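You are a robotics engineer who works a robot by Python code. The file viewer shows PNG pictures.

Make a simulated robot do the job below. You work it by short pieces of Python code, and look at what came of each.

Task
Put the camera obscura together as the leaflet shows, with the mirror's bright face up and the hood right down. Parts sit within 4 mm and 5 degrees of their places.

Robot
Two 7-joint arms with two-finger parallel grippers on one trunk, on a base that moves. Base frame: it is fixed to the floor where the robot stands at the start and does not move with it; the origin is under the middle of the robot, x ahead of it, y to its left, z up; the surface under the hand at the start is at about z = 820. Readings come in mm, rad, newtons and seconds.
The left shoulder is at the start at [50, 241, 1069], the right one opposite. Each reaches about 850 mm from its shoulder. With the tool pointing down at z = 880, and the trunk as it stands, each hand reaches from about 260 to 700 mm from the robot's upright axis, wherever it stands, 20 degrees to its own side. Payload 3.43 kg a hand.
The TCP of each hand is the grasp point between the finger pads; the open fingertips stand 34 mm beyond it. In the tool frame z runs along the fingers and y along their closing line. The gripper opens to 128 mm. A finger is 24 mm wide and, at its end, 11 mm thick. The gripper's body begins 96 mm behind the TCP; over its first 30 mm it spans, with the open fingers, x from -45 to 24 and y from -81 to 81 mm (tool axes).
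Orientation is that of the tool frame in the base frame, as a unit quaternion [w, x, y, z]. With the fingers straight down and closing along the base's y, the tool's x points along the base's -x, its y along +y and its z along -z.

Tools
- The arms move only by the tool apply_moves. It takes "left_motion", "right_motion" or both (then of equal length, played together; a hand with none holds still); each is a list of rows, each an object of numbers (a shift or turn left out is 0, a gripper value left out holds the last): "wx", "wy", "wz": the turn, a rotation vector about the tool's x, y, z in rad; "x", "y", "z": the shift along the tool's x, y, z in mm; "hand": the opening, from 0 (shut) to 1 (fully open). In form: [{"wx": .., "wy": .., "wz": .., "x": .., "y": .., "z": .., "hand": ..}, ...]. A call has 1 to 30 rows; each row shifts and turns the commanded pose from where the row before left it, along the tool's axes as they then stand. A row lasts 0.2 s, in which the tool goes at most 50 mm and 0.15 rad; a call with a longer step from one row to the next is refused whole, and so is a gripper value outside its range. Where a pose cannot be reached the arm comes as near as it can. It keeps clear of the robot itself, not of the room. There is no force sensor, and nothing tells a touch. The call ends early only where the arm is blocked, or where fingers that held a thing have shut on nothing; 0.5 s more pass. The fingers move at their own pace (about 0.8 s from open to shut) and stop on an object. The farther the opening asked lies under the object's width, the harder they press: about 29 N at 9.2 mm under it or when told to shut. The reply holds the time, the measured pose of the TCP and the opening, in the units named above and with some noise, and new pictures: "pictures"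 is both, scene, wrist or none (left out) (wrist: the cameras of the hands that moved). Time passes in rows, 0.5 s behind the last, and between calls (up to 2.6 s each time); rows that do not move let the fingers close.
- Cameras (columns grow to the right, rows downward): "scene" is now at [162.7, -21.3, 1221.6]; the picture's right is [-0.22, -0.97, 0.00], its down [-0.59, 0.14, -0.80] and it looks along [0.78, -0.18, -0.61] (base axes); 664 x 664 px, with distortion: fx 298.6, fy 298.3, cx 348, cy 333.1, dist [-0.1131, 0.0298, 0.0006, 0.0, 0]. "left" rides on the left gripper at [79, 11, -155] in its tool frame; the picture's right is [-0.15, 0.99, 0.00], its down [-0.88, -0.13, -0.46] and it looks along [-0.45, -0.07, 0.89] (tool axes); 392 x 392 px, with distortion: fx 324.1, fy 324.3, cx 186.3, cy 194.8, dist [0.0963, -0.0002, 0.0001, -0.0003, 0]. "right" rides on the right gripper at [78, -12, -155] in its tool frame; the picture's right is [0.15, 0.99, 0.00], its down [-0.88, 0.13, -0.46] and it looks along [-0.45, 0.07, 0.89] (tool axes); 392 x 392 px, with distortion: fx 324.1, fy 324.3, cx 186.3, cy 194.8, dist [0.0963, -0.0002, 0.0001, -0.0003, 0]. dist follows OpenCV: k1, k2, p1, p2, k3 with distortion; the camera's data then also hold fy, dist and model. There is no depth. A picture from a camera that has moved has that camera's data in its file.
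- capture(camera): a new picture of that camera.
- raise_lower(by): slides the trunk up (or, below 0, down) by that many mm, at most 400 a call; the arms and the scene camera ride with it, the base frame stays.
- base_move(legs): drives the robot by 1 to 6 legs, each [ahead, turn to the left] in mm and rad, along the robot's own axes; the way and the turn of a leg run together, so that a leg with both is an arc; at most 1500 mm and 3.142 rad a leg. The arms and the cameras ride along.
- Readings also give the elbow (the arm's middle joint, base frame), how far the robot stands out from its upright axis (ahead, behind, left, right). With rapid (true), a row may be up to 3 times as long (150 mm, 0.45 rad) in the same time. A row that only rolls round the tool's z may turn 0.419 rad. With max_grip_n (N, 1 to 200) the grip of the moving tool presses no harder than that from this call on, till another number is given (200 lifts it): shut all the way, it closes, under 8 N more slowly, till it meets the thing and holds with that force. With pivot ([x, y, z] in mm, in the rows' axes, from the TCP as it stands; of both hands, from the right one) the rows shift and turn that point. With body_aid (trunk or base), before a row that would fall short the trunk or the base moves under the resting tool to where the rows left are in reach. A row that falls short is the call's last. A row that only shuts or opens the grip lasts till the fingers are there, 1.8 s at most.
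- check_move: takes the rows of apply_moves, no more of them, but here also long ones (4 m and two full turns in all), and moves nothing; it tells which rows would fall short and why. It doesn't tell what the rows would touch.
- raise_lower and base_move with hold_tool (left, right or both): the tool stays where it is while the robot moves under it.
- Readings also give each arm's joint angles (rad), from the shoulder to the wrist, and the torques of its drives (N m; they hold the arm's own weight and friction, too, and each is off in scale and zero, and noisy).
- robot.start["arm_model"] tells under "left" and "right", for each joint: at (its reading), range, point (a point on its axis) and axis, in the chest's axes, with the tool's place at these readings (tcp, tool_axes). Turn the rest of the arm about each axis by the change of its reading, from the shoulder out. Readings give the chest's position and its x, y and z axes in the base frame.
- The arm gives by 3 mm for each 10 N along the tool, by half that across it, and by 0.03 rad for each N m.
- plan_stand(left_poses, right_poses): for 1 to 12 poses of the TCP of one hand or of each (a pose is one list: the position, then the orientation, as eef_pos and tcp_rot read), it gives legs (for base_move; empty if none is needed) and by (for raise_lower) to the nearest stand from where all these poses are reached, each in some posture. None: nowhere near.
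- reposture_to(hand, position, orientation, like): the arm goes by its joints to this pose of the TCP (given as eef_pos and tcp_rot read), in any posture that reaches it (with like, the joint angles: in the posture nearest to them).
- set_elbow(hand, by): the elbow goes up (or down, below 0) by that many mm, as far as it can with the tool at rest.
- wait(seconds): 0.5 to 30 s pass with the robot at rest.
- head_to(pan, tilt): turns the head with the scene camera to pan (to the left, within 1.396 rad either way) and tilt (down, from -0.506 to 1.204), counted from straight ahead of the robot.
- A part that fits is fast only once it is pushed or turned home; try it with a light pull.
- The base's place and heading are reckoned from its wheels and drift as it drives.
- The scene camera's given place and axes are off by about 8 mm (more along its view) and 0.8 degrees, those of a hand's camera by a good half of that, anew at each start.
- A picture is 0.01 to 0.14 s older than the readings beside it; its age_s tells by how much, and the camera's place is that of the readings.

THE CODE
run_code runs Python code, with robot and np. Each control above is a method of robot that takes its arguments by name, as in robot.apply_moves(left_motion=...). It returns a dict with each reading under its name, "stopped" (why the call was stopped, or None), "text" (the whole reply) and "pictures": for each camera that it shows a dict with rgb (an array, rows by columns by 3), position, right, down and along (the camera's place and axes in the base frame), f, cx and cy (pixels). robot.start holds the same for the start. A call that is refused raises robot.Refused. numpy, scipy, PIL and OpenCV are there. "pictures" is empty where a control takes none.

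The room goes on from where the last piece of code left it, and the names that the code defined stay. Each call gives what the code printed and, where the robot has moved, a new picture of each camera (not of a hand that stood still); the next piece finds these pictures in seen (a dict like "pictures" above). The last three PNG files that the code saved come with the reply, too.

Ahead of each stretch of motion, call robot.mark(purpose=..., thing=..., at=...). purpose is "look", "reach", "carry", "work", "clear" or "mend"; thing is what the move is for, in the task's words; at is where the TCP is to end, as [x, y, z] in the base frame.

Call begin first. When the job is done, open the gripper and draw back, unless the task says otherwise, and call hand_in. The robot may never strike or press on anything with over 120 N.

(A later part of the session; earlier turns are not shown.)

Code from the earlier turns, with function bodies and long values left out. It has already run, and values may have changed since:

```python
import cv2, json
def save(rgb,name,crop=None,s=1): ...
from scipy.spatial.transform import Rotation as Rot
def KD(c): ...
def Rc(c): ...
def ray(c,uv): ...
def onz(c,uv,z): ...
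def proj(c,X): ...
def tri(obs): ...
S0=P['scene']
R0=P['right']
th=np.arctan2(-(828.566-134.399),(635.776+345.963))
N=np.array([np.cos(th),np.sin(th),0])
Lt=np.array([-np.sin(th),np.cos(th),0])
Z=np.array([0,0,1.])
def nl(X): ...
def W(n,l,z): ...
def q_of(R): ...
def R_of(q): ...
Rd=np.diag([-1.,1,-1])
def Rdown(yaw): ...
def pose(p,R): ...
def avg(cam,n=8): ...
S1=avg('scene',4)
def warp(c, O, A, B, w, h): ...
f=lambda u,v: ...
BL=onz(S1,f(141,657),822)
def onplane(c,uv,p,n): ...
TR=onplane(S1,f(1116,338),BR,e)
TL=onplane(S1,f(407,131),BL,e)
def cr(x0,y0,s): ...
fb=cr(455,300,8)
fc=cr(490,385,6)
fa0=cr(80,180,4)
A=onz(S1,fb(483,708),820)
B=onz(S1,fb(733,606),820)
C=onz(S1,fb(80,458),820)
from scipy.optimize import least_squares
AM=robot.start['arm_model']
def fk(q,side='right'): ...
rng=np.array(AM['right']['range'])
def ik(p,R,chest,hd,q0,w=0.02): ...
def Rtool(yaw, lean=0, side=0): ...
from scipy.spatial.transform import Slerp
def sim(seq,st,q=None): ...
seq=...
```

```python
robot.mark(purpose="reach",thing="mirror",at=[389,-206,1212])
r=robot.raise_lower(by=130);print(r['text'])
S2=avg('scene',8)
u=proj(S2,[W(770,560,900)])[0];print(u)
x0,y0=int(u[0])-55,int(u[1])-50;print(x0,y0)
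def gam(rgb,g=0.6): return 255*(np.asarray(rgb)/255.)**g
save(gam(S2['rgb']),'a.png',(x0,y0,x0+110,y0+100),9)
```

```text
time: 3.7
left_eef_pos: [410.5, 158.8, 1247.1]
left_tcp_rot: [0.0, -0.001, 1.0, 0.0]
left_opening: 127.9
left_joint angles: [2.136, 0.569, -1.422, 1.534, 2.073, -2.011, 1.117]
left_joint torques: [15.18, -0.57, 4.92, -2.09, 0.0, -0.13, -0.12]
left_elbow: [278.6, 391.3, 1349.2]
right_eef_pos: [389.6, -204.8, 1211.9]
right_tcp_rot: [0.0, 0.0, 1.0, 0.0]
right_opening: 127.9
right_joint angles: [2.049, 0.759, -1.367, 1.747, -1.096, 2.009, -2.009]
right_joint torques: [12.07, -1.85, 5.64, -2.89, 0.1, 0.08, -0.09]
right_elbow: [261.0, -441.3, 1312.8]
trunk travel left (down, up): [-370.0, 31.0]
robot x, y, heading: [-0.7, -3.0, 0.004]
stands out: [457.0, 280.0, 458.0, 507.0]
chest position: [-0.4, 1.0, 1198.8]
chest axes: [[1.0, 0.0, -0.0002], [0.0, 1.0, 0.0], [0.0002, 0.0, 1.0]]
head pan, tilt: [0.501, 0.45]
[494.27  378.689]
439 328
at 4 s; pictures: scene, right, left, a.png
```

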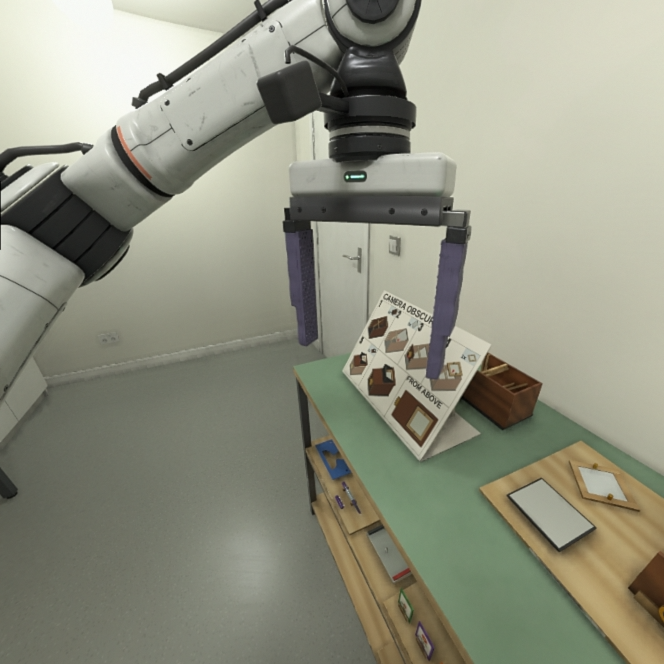

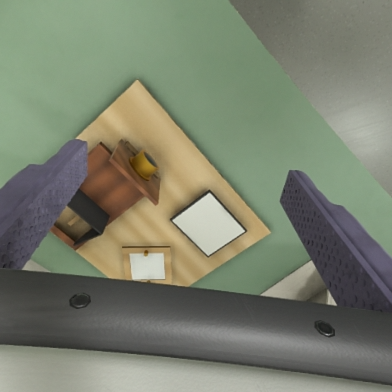

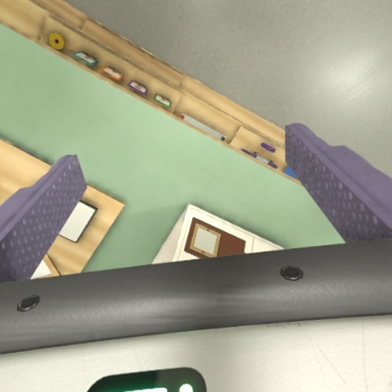

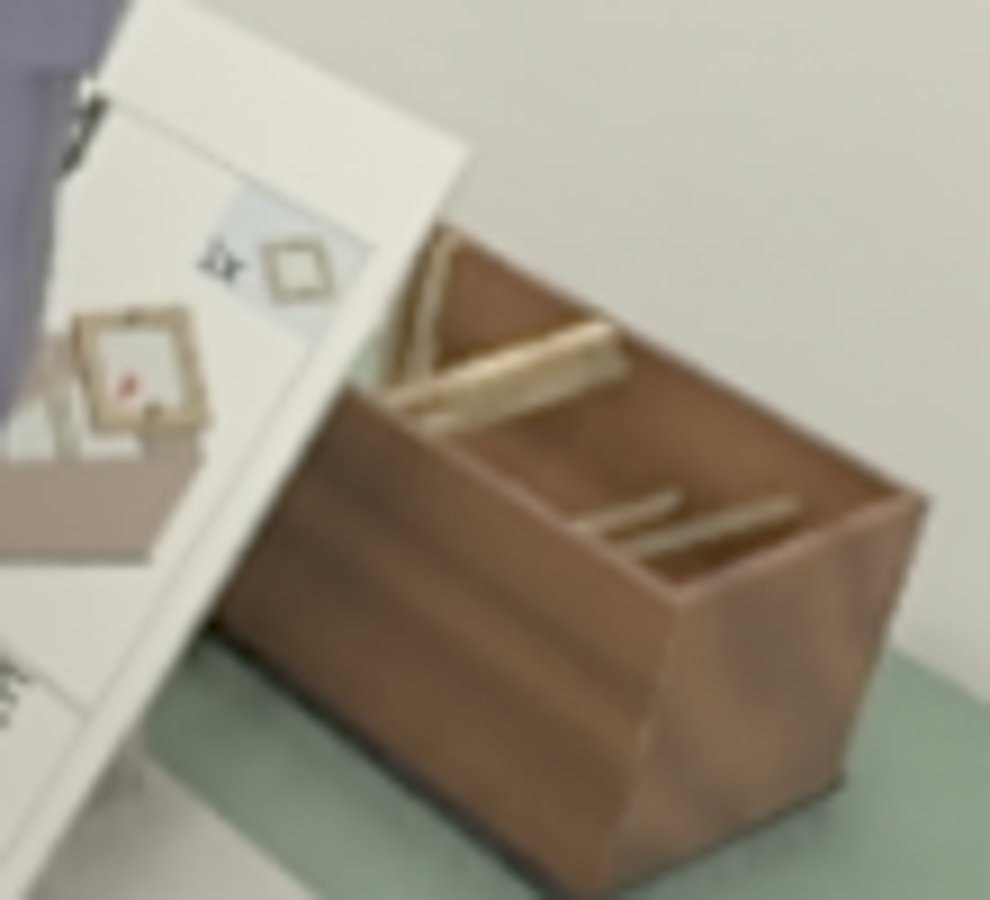

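```python
R2=avg('right',8);L2=avg('left',4)
def grid(img,a0,a1,b0,b1,step=10):
    img=np.ascontiguousarray(np.clip(img,0,255).astype(np.uint8));h,w=img.shape[:2];o=img.copy()
    for a in np.arange(np.ceil(min(a0,a1)/step)*step,max(a0,a1),step):
        x=int(round((a-a0)/(a1-a0)*w-.5));cv2.line(o,(x,0),(x,h),(0,255,255),1)
    for b in np.arange(np.ceil(min(b0,b1)/step)*step,max(b0,b1),step):
        y=int(round((b-b0)/(b1-b0)*h-.5));cv2.line(o,(0,y),(w,y),(0,255,255),1)
    img=cv2.addWeighted(img,.8,o,.2,0)
    for a in np.arange(np.ceil(min(a0,a1)/step)*step,max(a0,a1),step):
        x=int(round((a-a0)/(a1-a0)*w));cv2.putText(img,str(int(a)),(x-12,12),0,.4,(255,255,0),1)
    for b in np.arange(np.ceil(min(b0,b1)/step)*step,max(b0,b1),step):
        y=int(round((b-b0)/(b1-b0)*h));cv2.putText(img,str(int(b)),(0,y+4),0,.4,(255,255,0),1)
    return img
def wall(c,n,l0,l1,z0,z1,s=5,g=.6): return grid(gam(warp(c,W(n,l0,z0),(l1-l0)*Lt,(z1-z0)*Z,int(abs(l1-l0)*s),int(abs(z1-z0)*s)),g),l0,l1,z0,z1)
def top(c,z,l0,l1,n0,n1,s=5,g=.7,step=10): return grid(gam(warp(c,W(n0,l0,z),(l1-l0)*Lt,(n1-n0)*N,int(abs(l1-l0)*s),int(abs(n1-n0)*s)),g),l0,l1,n0,n1,step)
f2=cr(439,328,9)
for a,b in [((930,498),(815,307)),((678,603),(590,382)),((603,325),(500,176)),((845,785),(733,606))]:
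    X,e=tri([(S2,f2(*a)),(S1,fb(*b))]);print(nl(X),e)
save(wall(S2,826,680,440,950,820),'a.png')
save(gam(R2['rgb'],.8),'b.png',(40,125,260,300),5)
```

```text
[816.693 454.69  935.942] [array([-0.3, -0.1]), array([0.3, 0.1])]
[706.313 457.095 936.357] [array([ 0., -0.]), array([-0.1, -0. ])]
[805.569 559.99  939.427] [array([0.2, 0. ]), array([-0.2, -0. ])]
[823.78  452.586 828.262] [array([-0.2, -0.1]), array([0.2, 0.1])]
at 4 s; pictures: a.png, b.png
```

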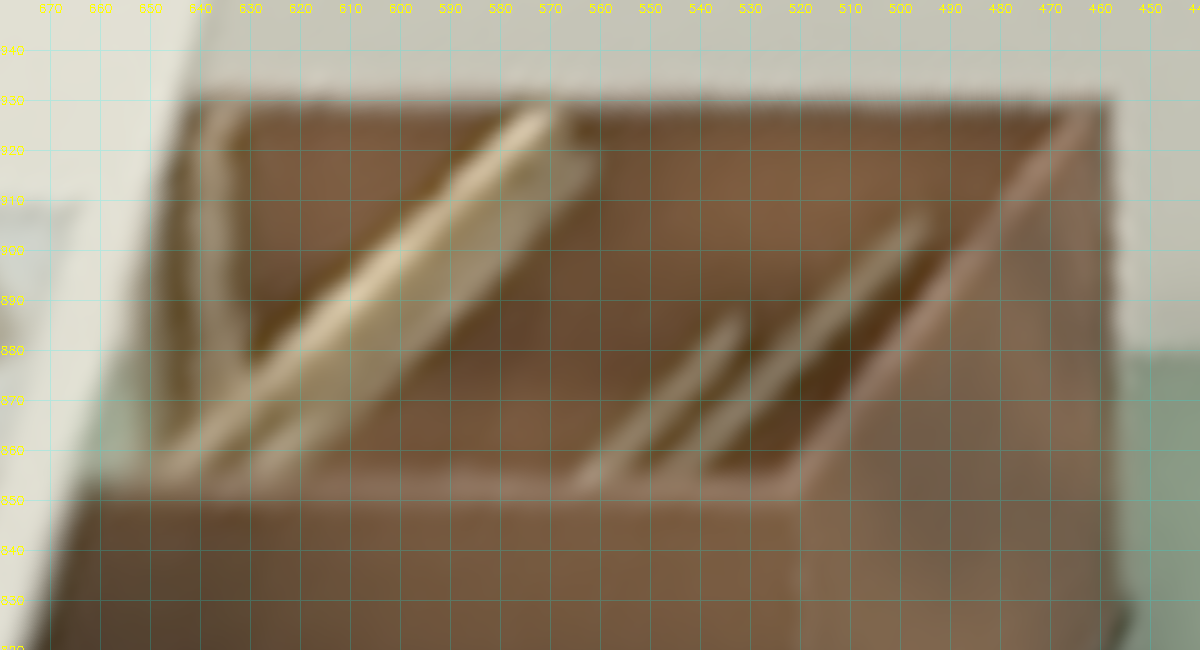

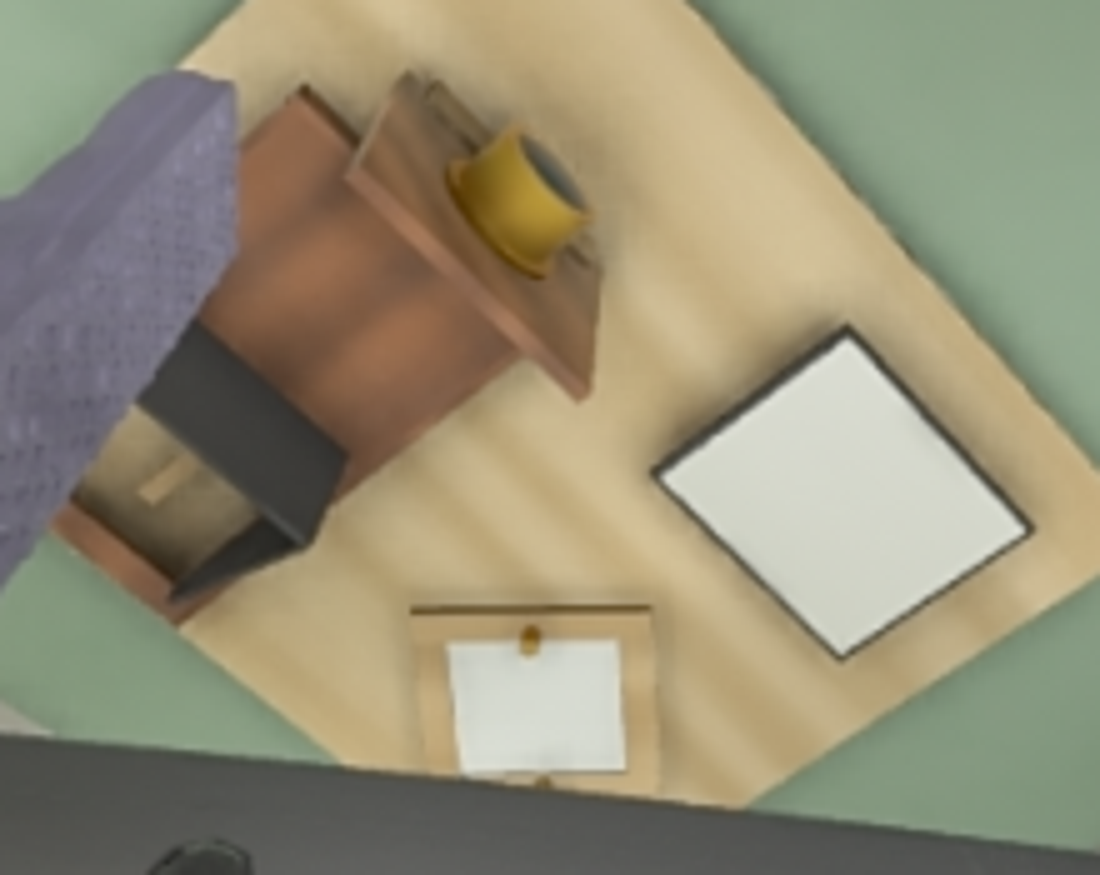

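```python
robot.mark(purpose="reach",thing="mirror",at=[735,325,1212])
r=robot.base_move(legs=[[0,0.895],[478,0],[0,-0.52]]);print(r['text'])
r=robot.head_to(pan=-1.1,tilt=0.75);print(r['text'])
S3=avg('scene',8);R3=avg('right',8)
print(nl(S3['position']),nl(R3['position']))
```

```text
time: 10.4
left_eef_pos: [624.9, 672.2, 1248.3]
left_tcp_rot: [0.0, -0.191, 0.982, -0.001]
left_opening: 127.9
left_joint angles: [2.136, 0.569, -1.421, 1.531, 2.073, -2.012, 1.117]
left_joint torques: [14.02, -0.02, 4.93, -1.66, -0.07, 0.12, -0.09]
left_elbow: [414.4, 836.3, 1346.5]
right_eef_pos: [740.5, 325.3, 1212.2]
right_tcp_rot: [-0.001, -0.19, 0.982, 0.0]
right_opening: 127.9
right_joint angles: [2.049, 0.759, -1.365, 1.747, -1.094, 2.011, -2.009]
right_joint torques: [11.36, -1.64, 5.35, -2.89, 0.02, 0.08, -0.02]
right_elbow: [709.0, 59.1, 1311.4]
trunk travel left (down, up): [-370.0, 31.0]
robot x, y, heading: [306.8, 369.3, 0.384]
stands out: [457.0, 280.0, 458.0, 507.0]
chest position: [302.9, 370.5, 1198.2]
chest axes: [[0.9273, 0.3743, 0.0], [-0.3743, 0.9273, -0.0004], [-0.0002, 0.0004, 1.0]]
head pan, tilt: [0.501, 0.45]
time: 12.4
left_eef_pos: [625.4, 672.0, 1248.1]
left_tcp_rot: [0.0, -0.19, 0.982, 0.001]
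left_opening: 127.9
left_joint angles: [2.136, 0.569, -1.421, 1.531, 2.073, -2.012, 1.117]
left_joint torques: [14.43, -0.37, 4.76, -1.8, -0.08, -0.02, -0.09]
left_elbow: [416.7, 836.3, 1347.6]
right_eef_pos: [741.1, 325.3, 1211.3]
right_tcp_rot: [0.0, -0.19, 0.982, 0.0]
right_opening: 127.9
right_joint angles: [2.049, 0.759, -1.365, 1.747, -1.094, 2.011, -2.009]
right_joint torques: [11.63, -1.51, 5.47, -2.79, 0.0, -0.01, -0.07]
right_elbow: [707.6, 60.3, 1314.5]
trunk travel left (down, up): [-370.0, 31.0]
robot x, y, heading: [306.8, 369.2, 0.384]
stands out: [457.0, 280.0, 458.0, 507.0]
chest position: [303.0, 370.1, 1198.2]
chest axes: [[0.9275, 0.3738, 0.0], [-0.3738, 0.9275, 0.0], [0.0, 0.0, 1.0]]
head pan, tilt: [-1.1, 0.75]
[ 161.507  527.299 1342.1  ] [ 383.868  621.942 1367.3  ]
at 12 s; pictures: scene, right, left
```

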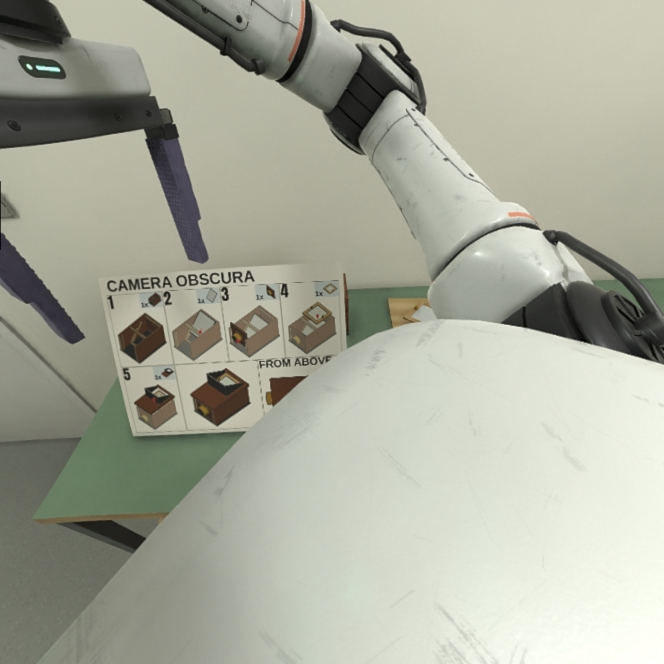

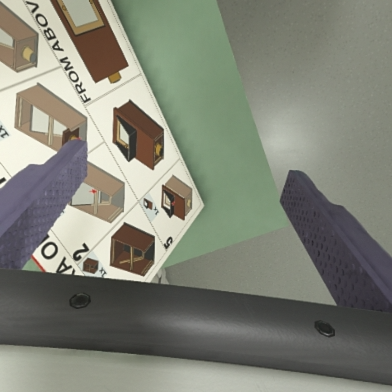

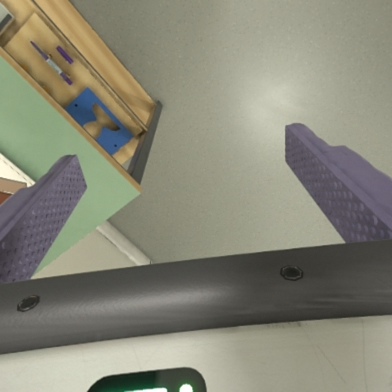

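```python
save(warp(S3,TL+20*Lt,TR-TL-40*Lt,BL-TL,1400,940),'a.png')
save(warp(R3,TL+20*Lt,TR-TL-40*Lt,BL-TL,1400,940),'b.png')
print(nl(onz(S3,(33,518),820)),nl(onz(S3,(165,513),820)),nl(onz(S3,(360,288),820)),nl(onz(S3,(650,278),820)),'wall foot',nl(onz(S3,(40,441),0)))
```

```text
[ 327.019 1031.978  820.   ] [320.581 811.362 820.   ] [918.242 414.071 820.   ] [ 903.885 -653.445  820.   ] wall foot [ 946.643 2035.921    0.   ]
at 12 s; pictures: a.png, b.png
```

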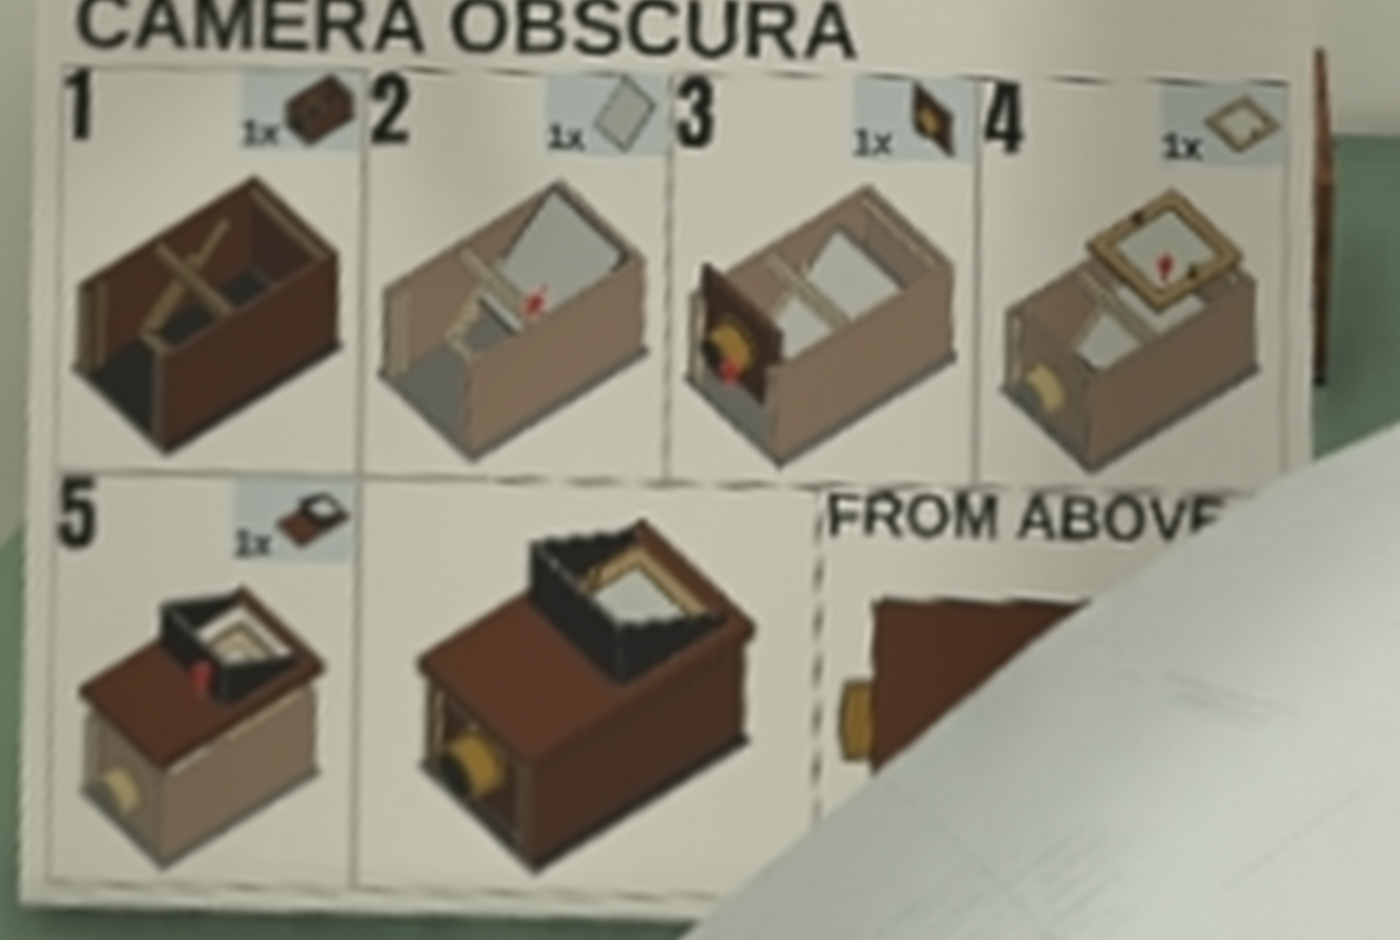

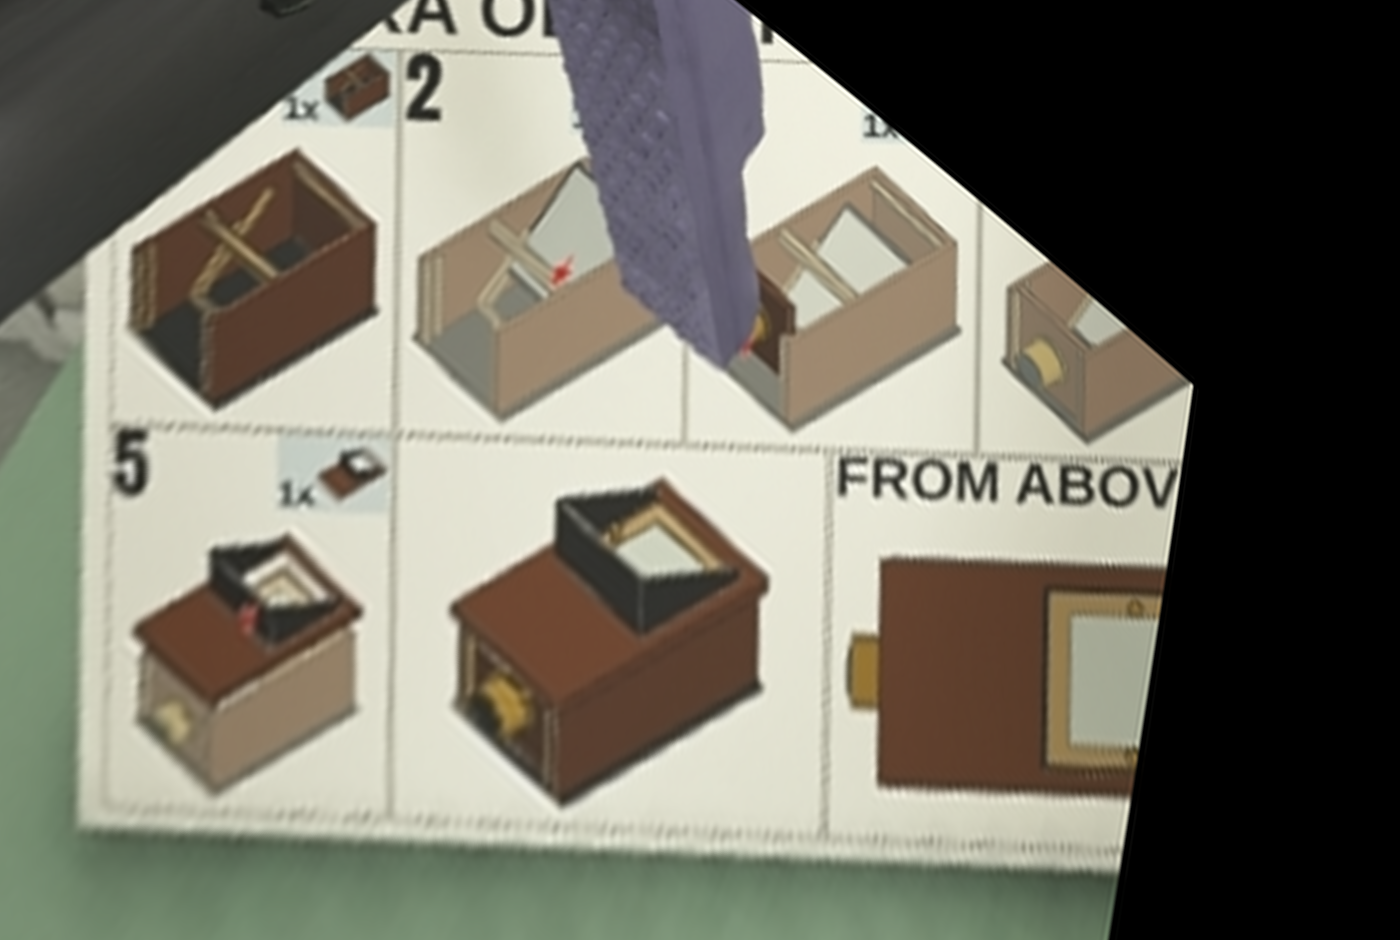

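```python
def state(n=6):
    rs=[robot.capture(camera='right') for i in range(n)]
    p=np.mean([r['right_eef_pos'] for r in rs],0);R=Rot.from_matrix([R_of(r['right_tcp_rot']) for r in rs]).mean().as_matrix()
    cs=[r['pictures']['right'] for r in rs]
    c=dict(cs[0]); c['rgb']=np.mean([x['rgb'].astype(float) for x in cs],0)
    for k in ('position','right','down','along'): c[k]=np.mean([x[k] for x in cs],0)
    c['p']=p;c['R']=R;c['open']=rs[-1]['right_opening'];c['q']=np.mean([r['right_joint angles'] for r in rs],0);c['tau']=np.mean([r['right_joint torques'] for r in rs],0)
    c['sd']=np.std([r['right_eef_pos'] for r in rs],0);c['elbow']=nl(np.array(rs[-1]['right_elbow']));c['chest']=rs[-1]['chest position']
    return c
def mkrows(p0,R0,wps,v=40,w=0.13,smooth=True,ease=True):
    # wps: list of (p,R,hand or None); one flowing path
    ps=[np.array(p0,float)]+[np.array(x[0],float) for x in wps];Rs=[R0]+[x[1] for x in wps]
    T=[0]
    for i in range(len(wps)):
        T.append(T[-1]+max(np.linalg.norm(ps[i+1]-ps[i])/v,Rot.from_matrix(Rs[i].T@Rs[i+1]).magnitude()/w,1e-3))
    n=int(np.ceil(T[-1]-1e-6));wt=np.ones(n)
    if ease and n>=3: wt=np.r_[.5,np.ones(n-1),.5]
    ts=np.clip(np.cumsum(wt)/wt.sum()*T[-1],0,T[-1])
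    sl=Slerp(T,Rot.from_matrix(Rs));PP=np.array([np.interp(ts,T,np.array(ps)[:,k]) for k in range(3)]).T
    if smooth and len(wps)>1 and len(ts)>3:
        Q=np.vstack([ps[0],PP]);Q2=Q.copy();Q2[2:-2]=.25*Q[1:-3]+.5*Q[2:-2]+.25*Q[3:-1];PP=Q2[1:]
    rows=[];p=ps[0];R=R0
    for t,pn in zip(ts,PP):
        Rn=sl(t).as_matrix();d=R.T@(pn-p);rv=Rot.from_matrix(R.T@Rn).as_rotvec()
        row=dict(zip(('x','y','z','wx','wy','wz'),[float(a) for a in np.r_[d,rv]]))
        i=min(max(np.searchsorted(T,t-1e-9)-1,0),len(wps)-1)
        if len(wps[i])>2 and wps[i][2] is not None: row['hand']=float(wps[i][2])/128
        rows.append(row);p=pn;R=Rn
    return rows
def info(c):
    print('tcp',nl(c['p']).round(1),'cmd',nl(CMD[0]).round(1),'rot err deg',np.degrees(Rot.from_matrix(CMD[1].T@c['R']).as_rotvec()).round(2),'open',c['open'],'\nq',c['q'].round(2),'tau',c['tau'].round(2),'elbow',c['elbow'].round(),'chest',c['chest'])
def chk(wps,**k):
    rows=mkrows(CMD[0],CMD[1],wps,**k);print(len(rows),'rows');print(robot.check_move(right_motion=rows)['text'])
def go(wps,extra=(),kw={},**k):
    global CMD
    rows=mkrows(CMD[0],CMD[1],wps,**k)+list(extra)
    r=robot.apply_moves(right_motion=rows,**kw)
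    CMD=(np.array(wps[-1][0],float),wps[-1][1])
    if r['stopped']: print('STOPPED',r['text'])
    c=state();info(c);return c
print(robot.capture(camera='right')['text'])
c=state();print(c['sd'])
CMD=(c['p'],c['R'])
wp1=[(W(690,620,1180),Rtool(-12)),(W(745,605,1100),Rtool(-35))]
chk(wp1+[(W(775,575,1015),Rtool(-90))])
```

```text
taken
Traceback (most recent call last):
  File "code13", line 43, in <module>
    c=state();print(c['sd'])
  File "code13", line 4, in state
    p=np.mean([r['right_eef_pos'] for r in rs],0);R=Rot.from_matrix([R_of(r['right_tcp_rot']) for r in rs]).mean().as_matrix()
               ~^^^^^^^^^^^^^^^^^
KeyError: 'right_eef_pos'
at 12 s; pictures: none, as the robot has not moved
```

```python
def orth(M):
    u,s,vt=np.linalg.svd(M);return u@vt
Rt=R_of(robot.start['right_tcp_rot']);HR=orth(Rt.T@Rc(R0));Ht=Rt.T@(R0['position']-np.array(robot.start['right_eef_pos']));print(HR.T,Ht)
print(robot.capture(camera='right').keys())
LAST=r
def state(n=6):
    cs=[robot.capture(camera='right')['pictures']['right'] for i in range(n)]
    c=dict(cs[0]); c['rgb']=np.mean([x['rgb'].astype(float) for x in cs],0)
    for k in ('position','right','down','along'): c[k]=np.mean([x[k] for x in cs],0)
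    c['R']=orth(Rc(c))@HR.T;c['p']=c['position']-c['R']@Ht
    c['sd']=np.std([x['position'] for x in cs],0),np.std([x['along'] for x in cs],0)*1000
    c['open']=LAST['right_opening'];c['q']=np.array(LAST['right_joint angles']);c['tau']=np.array(LAST['right_joint torques']);c['elbow']=nl(np.array(LAST['right_elbow']));c['chest']=LAST['chest position']
    c['pm']=np.array(LAST['right_eef_pos']);c['Rm']=R_of(LAST['right_tcp_rot'])
    return c
def go(wps,extra=(),kw={},**k):
    global CMD,LAST
    rows=(mkrows(CMD[0],CMD[1],wps,**k) if wps else [])+list(extra)
    LAST=r=robot.apply_moves(right_motion=rows,**kw)
    if wps: CMD=(np.array(wps[-1][0],float),wps[-1][1])
    if r['stopped']: print('STOPPED',r['text'])
    c=state();info(c);return c
c=state();print(c['sd'],c['p'],c['pm'])
CMD=(c['p'],c['R'])
wp1=[(W(690,620,1180),Rtool(-12)),(W(745,605,1100),Rtool(-35))]
chk(wp1+[(W(775,575,1015),Rtool(-90))])
```

```text
[[ 0.147  0.989 -0.   ]
 [-0.88   0.13  -0.456]
 [-0.451  0.067  0.89 ]] [  78.3  -10.9 -155.1]
dict_keys(['stopped', 'text', 'taken', 'pictures'])
(array([0., 0., 0.]), array([0., 0., 0.])) [ 741.216  325.629 1212.286] [ 741.1  325.3 1211.3]
21 rows
every row is in reach
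at 12 s; pictures: scene
```

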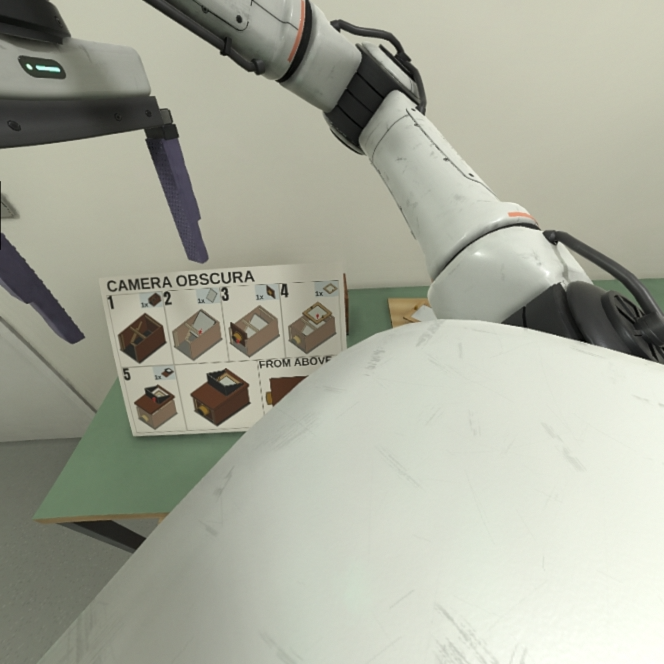

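```python
def mark(pu,thing,p): robot.mark(purpose=pu,thing=thing,at=[float(a) for a in p])
mark("look","box",wp1[-1][0])
V1=go(wp1)
save(gam(V1['rgb'],.7),'a.png',None,3)
```

```text
tcp [ 743.7  603.6 1099.2] cmd [ 745.  605. 1100.] rot err deg [ 0.21 -0.15  0.22] open 127.9 
q [ 2.11  1.06 -1.99  1.08 -1.38  1.75 -1.55] tau [12.44 -4.85  5.61 -1.29 -0.09 -0.1  -0.09] elbow [ 564.  370. 1281.] chest [302.9, 370.3, 1198.6]
at 16 s; pictures: scene, right, a.png
```

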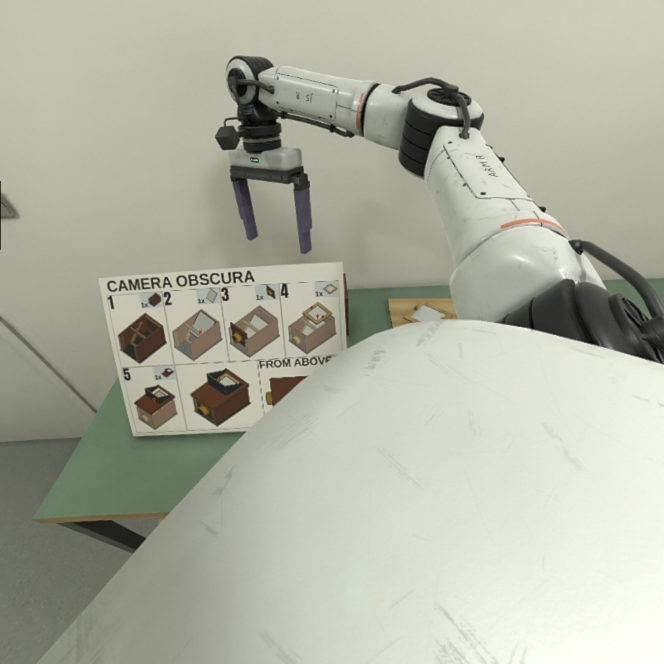

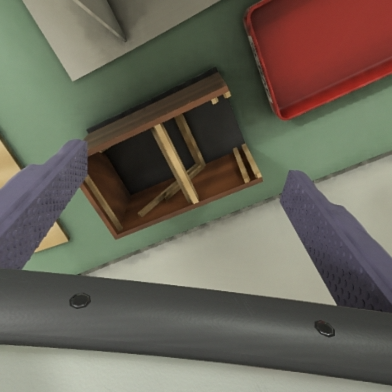

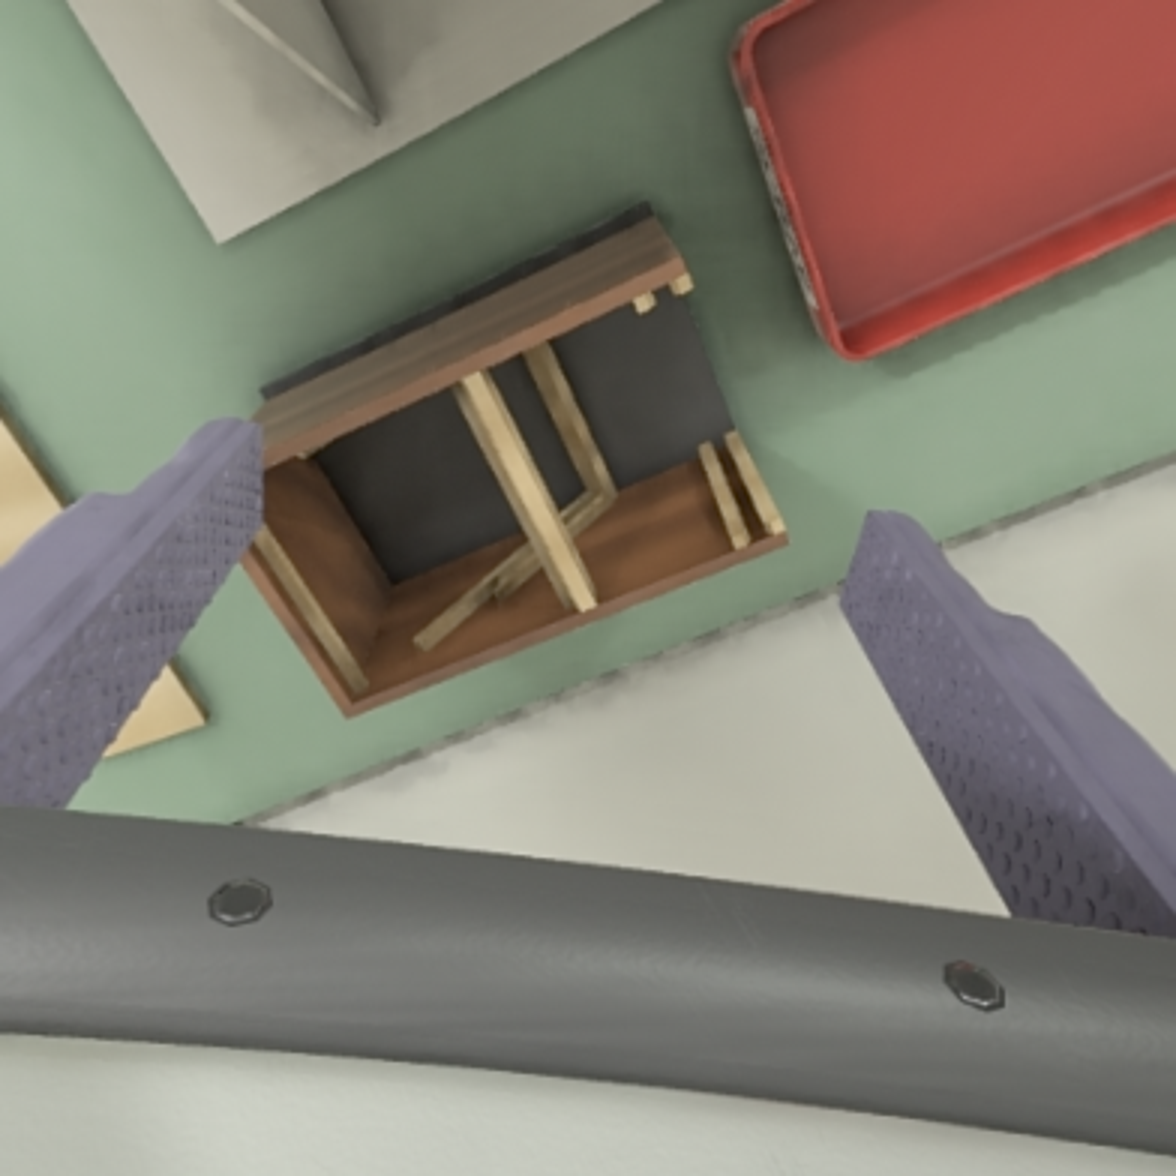

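```python
f3=cr(0,0,3)
for p in [(348,717),(789,542),(680,256)]: print(nl(onz(V1,f3(*p),930)))
for p in [(260,389),(648,201),(240,822),(1170,453),(208,723),(220,243)]: print(nl(onz(V1,f3(*p),822)))
print(nl(np.array([893.006,-209.165,820])),nl(np.array([810.309,31.696,820])))
```

```text
[836.717 461.817 930.   ]
[843.55  646.948 930.   ]
[734.558 650.989 930.   ]
[722.764 463.514 822.   ]
[729.464 651.129 822.   ]
[924.112 310.981 822.   ]
[935.02  814.942 822.   ]
[860.803 334.758 822.   ]
[665.157 484.874 822.   ]
[849.904 344.779 820.   ] [643.324 493.7   820.   ]
at 16 s; pictures: none, as the robot has not moved
```

```python
wp=[(W(785,560,1015),Rtool(-92))]
mark("look","box",wp[-1][0])
V2=go(wp)
save(gam(V2['rgb'],.7),'a.png',None,3)
```

```text
tcp [ 781.3  559.6 1014.8] cmd [ 785.  560. 1015.] rot err deg [ 0.24  0.09 -0.11] open 127.9 
q [ 2.    1.15 -2.08  1.02 -1.36  1.57 -0.71] tau [11.97 -4.42  5.55 -1.45 -0.04 -0.03 -0.1 ] elbow [ 570.  354. 1249.] chest [302.8, 370.6, 1198.4]
at 18 s; pictures: scene, right, a.png
```

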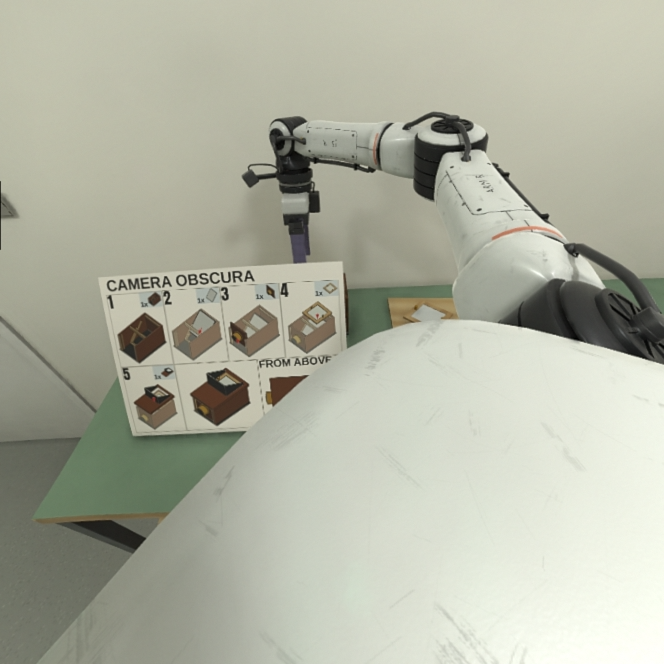

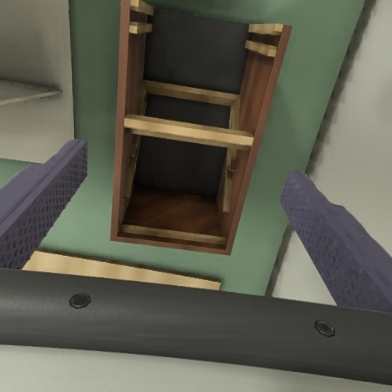

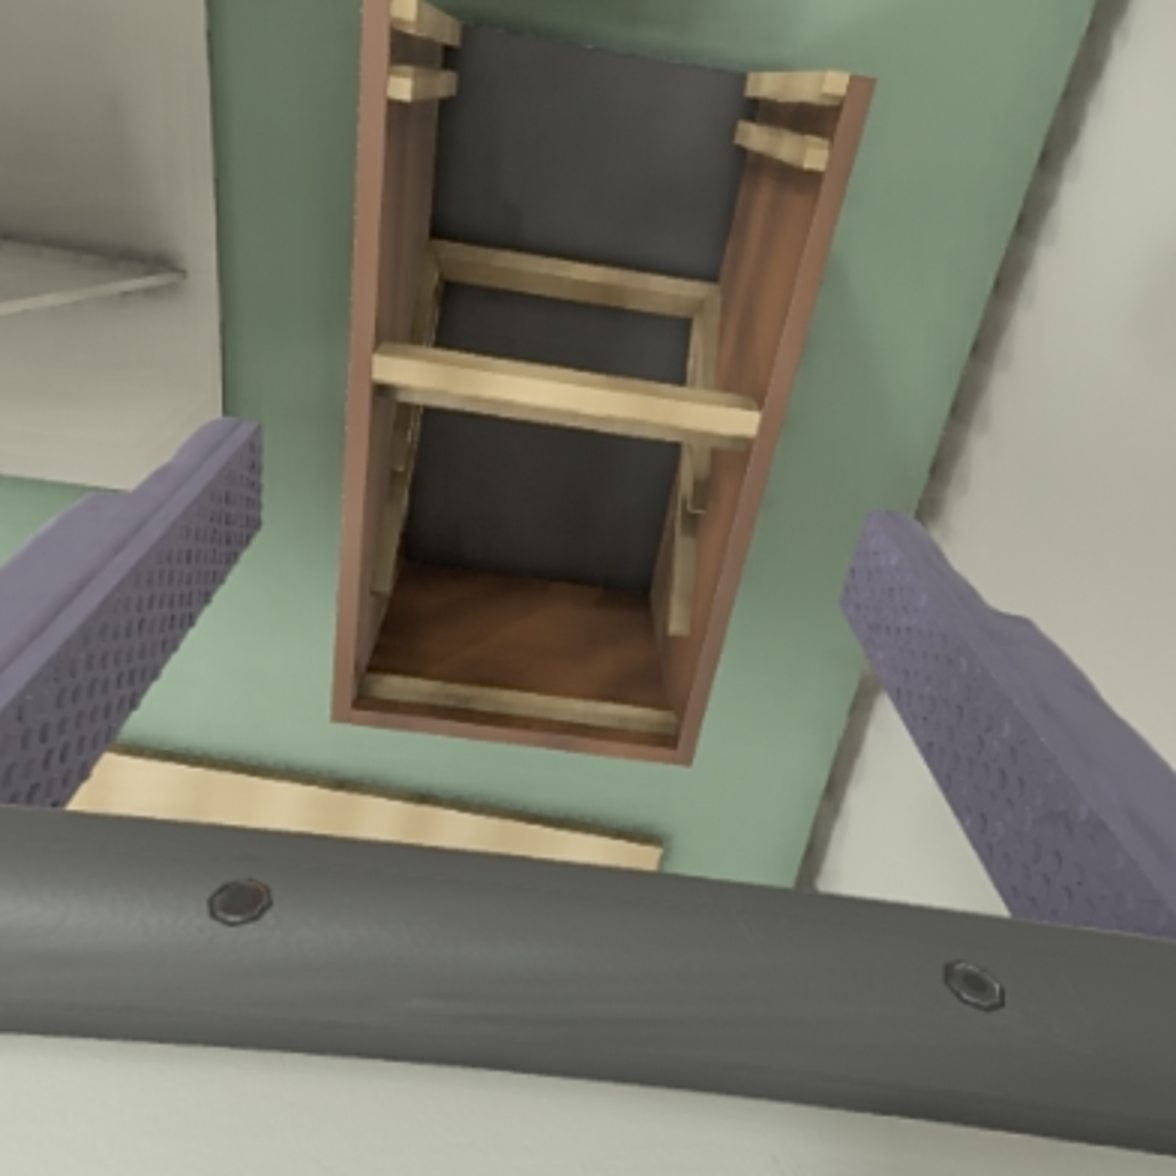

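```python
feat={'RFo':((348,717),(692,766)),'FFo':((789,542),(878,79)),'cbFf':((597,605),(762,409)),'cbFr':((581,612),(755,437)),'cbNf':((481,372),(374,354)),'cbNr':((461,380),(373,381)),'board':((206,723),(661,846)),'floorRF':((392,585),(651,591)),'strut':((378,124),(186,275)),'RFi':((353,702),(679,750))}
for k,(a,b) in feat.items():
    X,e=tri([(V1,f3(*a)),(V2,f3(*b))]);print(k,nl(X),e)
def tp(c,x): return c['p']+np.atleast_2d(x)@c['R'].T
print((proj(V2,tp(V2,[[12,-64,34],[-12,-64,34],[12,64,34],[-12,64,34],[12,-75,34],[12,75,34]]))+.5)*3-.5)
print(nl(V2['pm']),nl(V1['pm']))
save(gam(V1['rgb'],.6),'a.png',(75,55,275,250),6)
save(gam(V2['rgb'],.6),'b.png',(100,0,300,130),6)
save(gam(V2['rgb'],.6),'c.png',(100,110,300,270),6)
```

```text
RFo [830.926 468.159 941.458] [array([ 0., -0.]), array([0., 0.])]
FFo [836.981 645.387 942.397] [array([-1.2,  0.5]), array([ 0.7, -2.5])]
cbFf [827.782 576.281 945.966] [array([-0.1,  0.1]), array([-0. , -0.3])]
cbFr [827.199 569.99  947.294] [array([-0.2,  0.3]), array([-0.1, -0.5])]
cbNf [736.062 578.379 941.9  ] [array([-0.7,  0.6]), array([-0.2, -1.4])]
cbNr [735.72  571.229 940.242] [array([-0.5,  0.4]), array([-0.1, -1. ])]
board [850.349 349.953 842.895] [array([ 0.4, -0.8]), array([0.4, 0.9])]
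floorRF [826.68  472.053 840.216] [array([ 0.2, -0.2]), array([0.1, 0.3])]
strut [657.18  567.881 833.576] [array([-0.8,  0.6]), array([-0.2, -1.3])]
RFi [826.263 473.142 940.994] [array([-0. ,  0.1]), array([-0.1, -0.2])]
[[244.346 409.26 ]
 [244.918 520.079]
 [870.488 497.904]
 [837.933 599.3  ]
 [186.315 400.544]
 [922.921 504.873]]
[ 783.338  559.638 1013.9  ] [ 744.333  604.929 1099.5  ]
at 18 s; pictures: a.png, b.png, c.png
```

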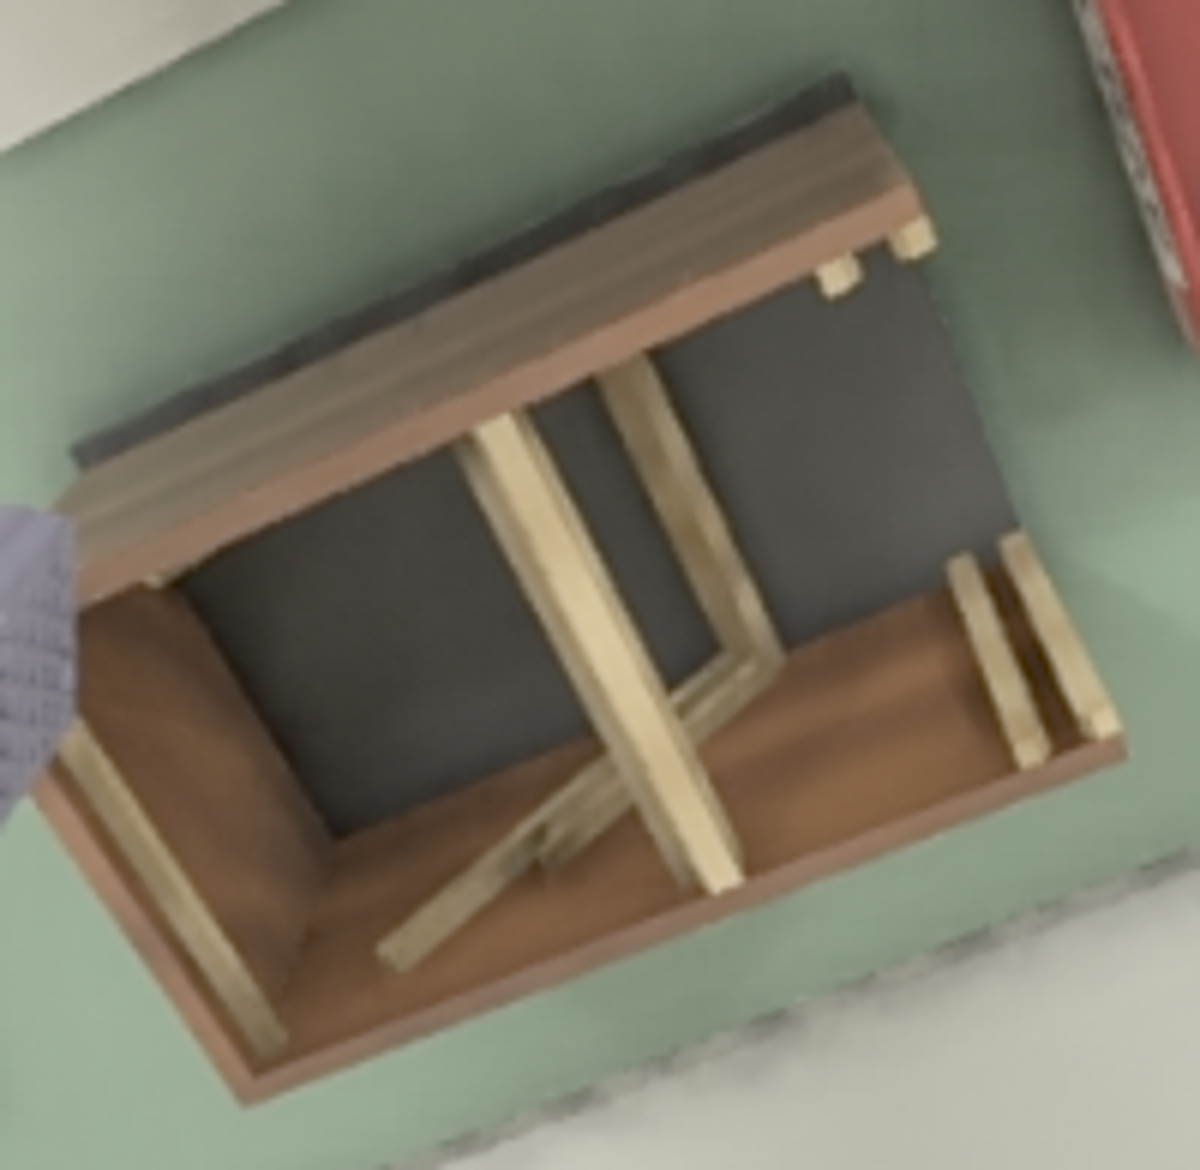

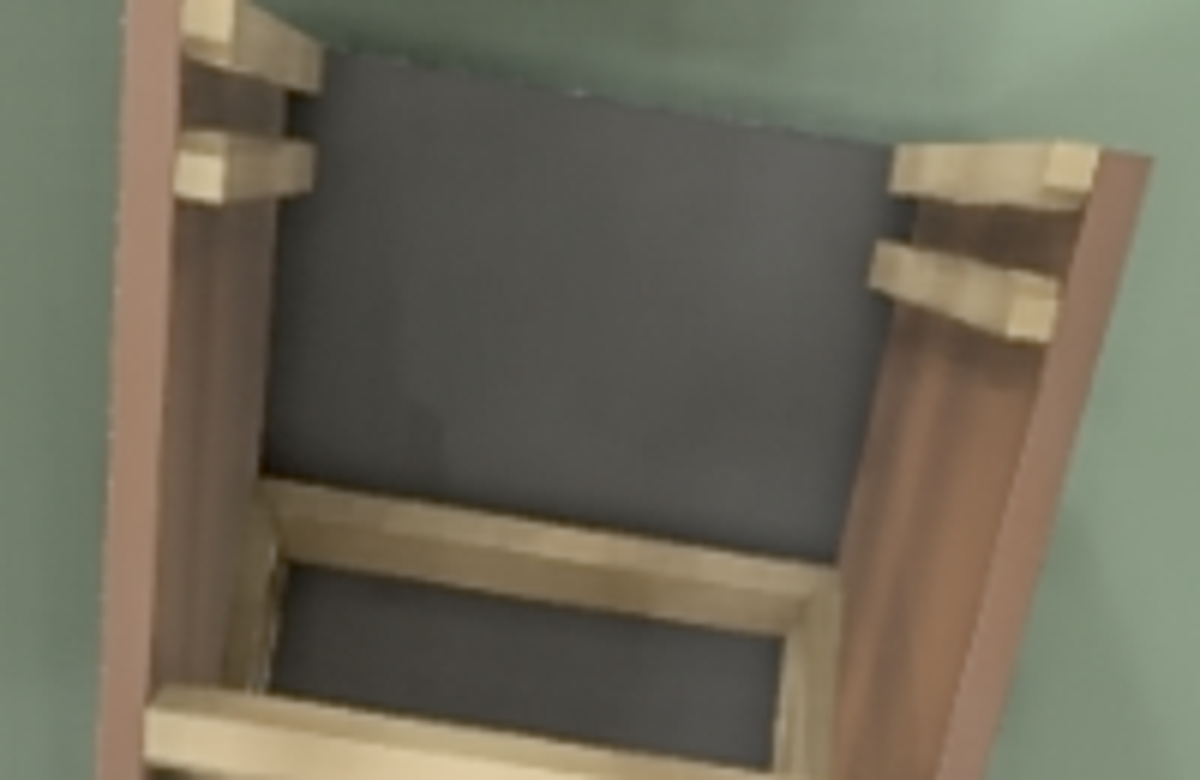

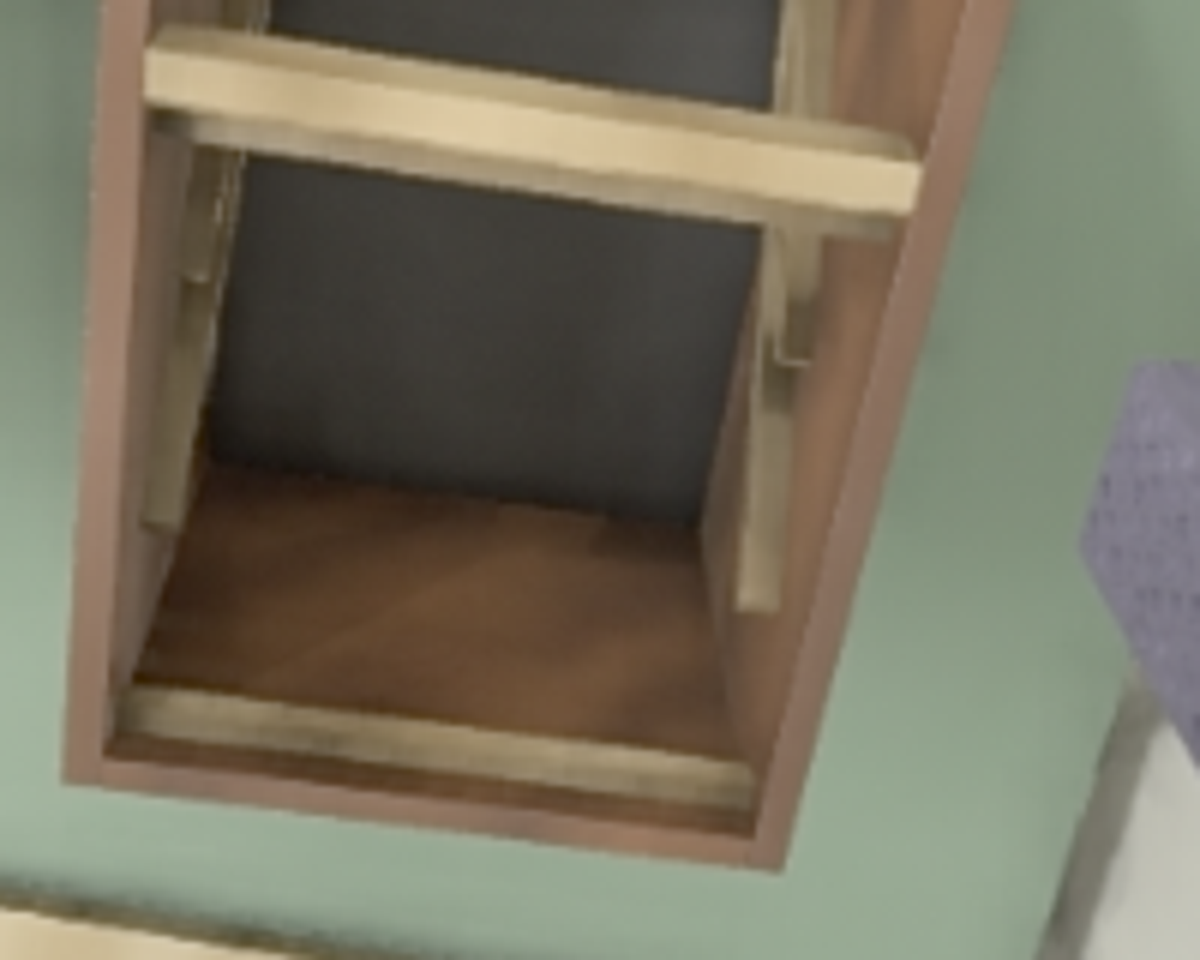

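```python
pairs=[(R0,np.array(robot.start['right_eef_pos']),R_of(robot.start['right_tcp_rot'])),(R2,np.array([389.6,-204.8,1211.9]),Rd),(R3,np.array([741.1,325.3,1211.3]),R_of([0,-.19,.982,0])),(V1,V1['pm'],V1['Rm']),(V2,V2['pm'],V2['Rm'])]
for c,p,R in pairs: print(R.T@(c['position']-p),np.degrees(Rot.from_matrix(R.T@orth(Rc(c))@HR.T).as_rotvec()))
g1=cr(75,55,6);g2=cr(100,0,6);g3=cr(100,110,6)
Ht=np.mean([R.T@(c['position']-p) for c,p,R in pairs],0);print(Ht)
```

```text
[  78.3  -10.9 -155.1] [0. 0. 0.]
[  78.3  -10.7 -153.6] [-0.068 -0.016  0.05 ]
[  78.234  -10.69  -156.   ] [ 0.021 -0.066 -0.08 ]
[  77.853  -11.942 -154.883] [0.085 0.08  0.116]
[  78.191  -13.535 -155.958] [-0.223 -0.012 -0.028]
[  78.175  -11.553 -155.108]
at 18 s; pictures: none, as the robot has not moved
```

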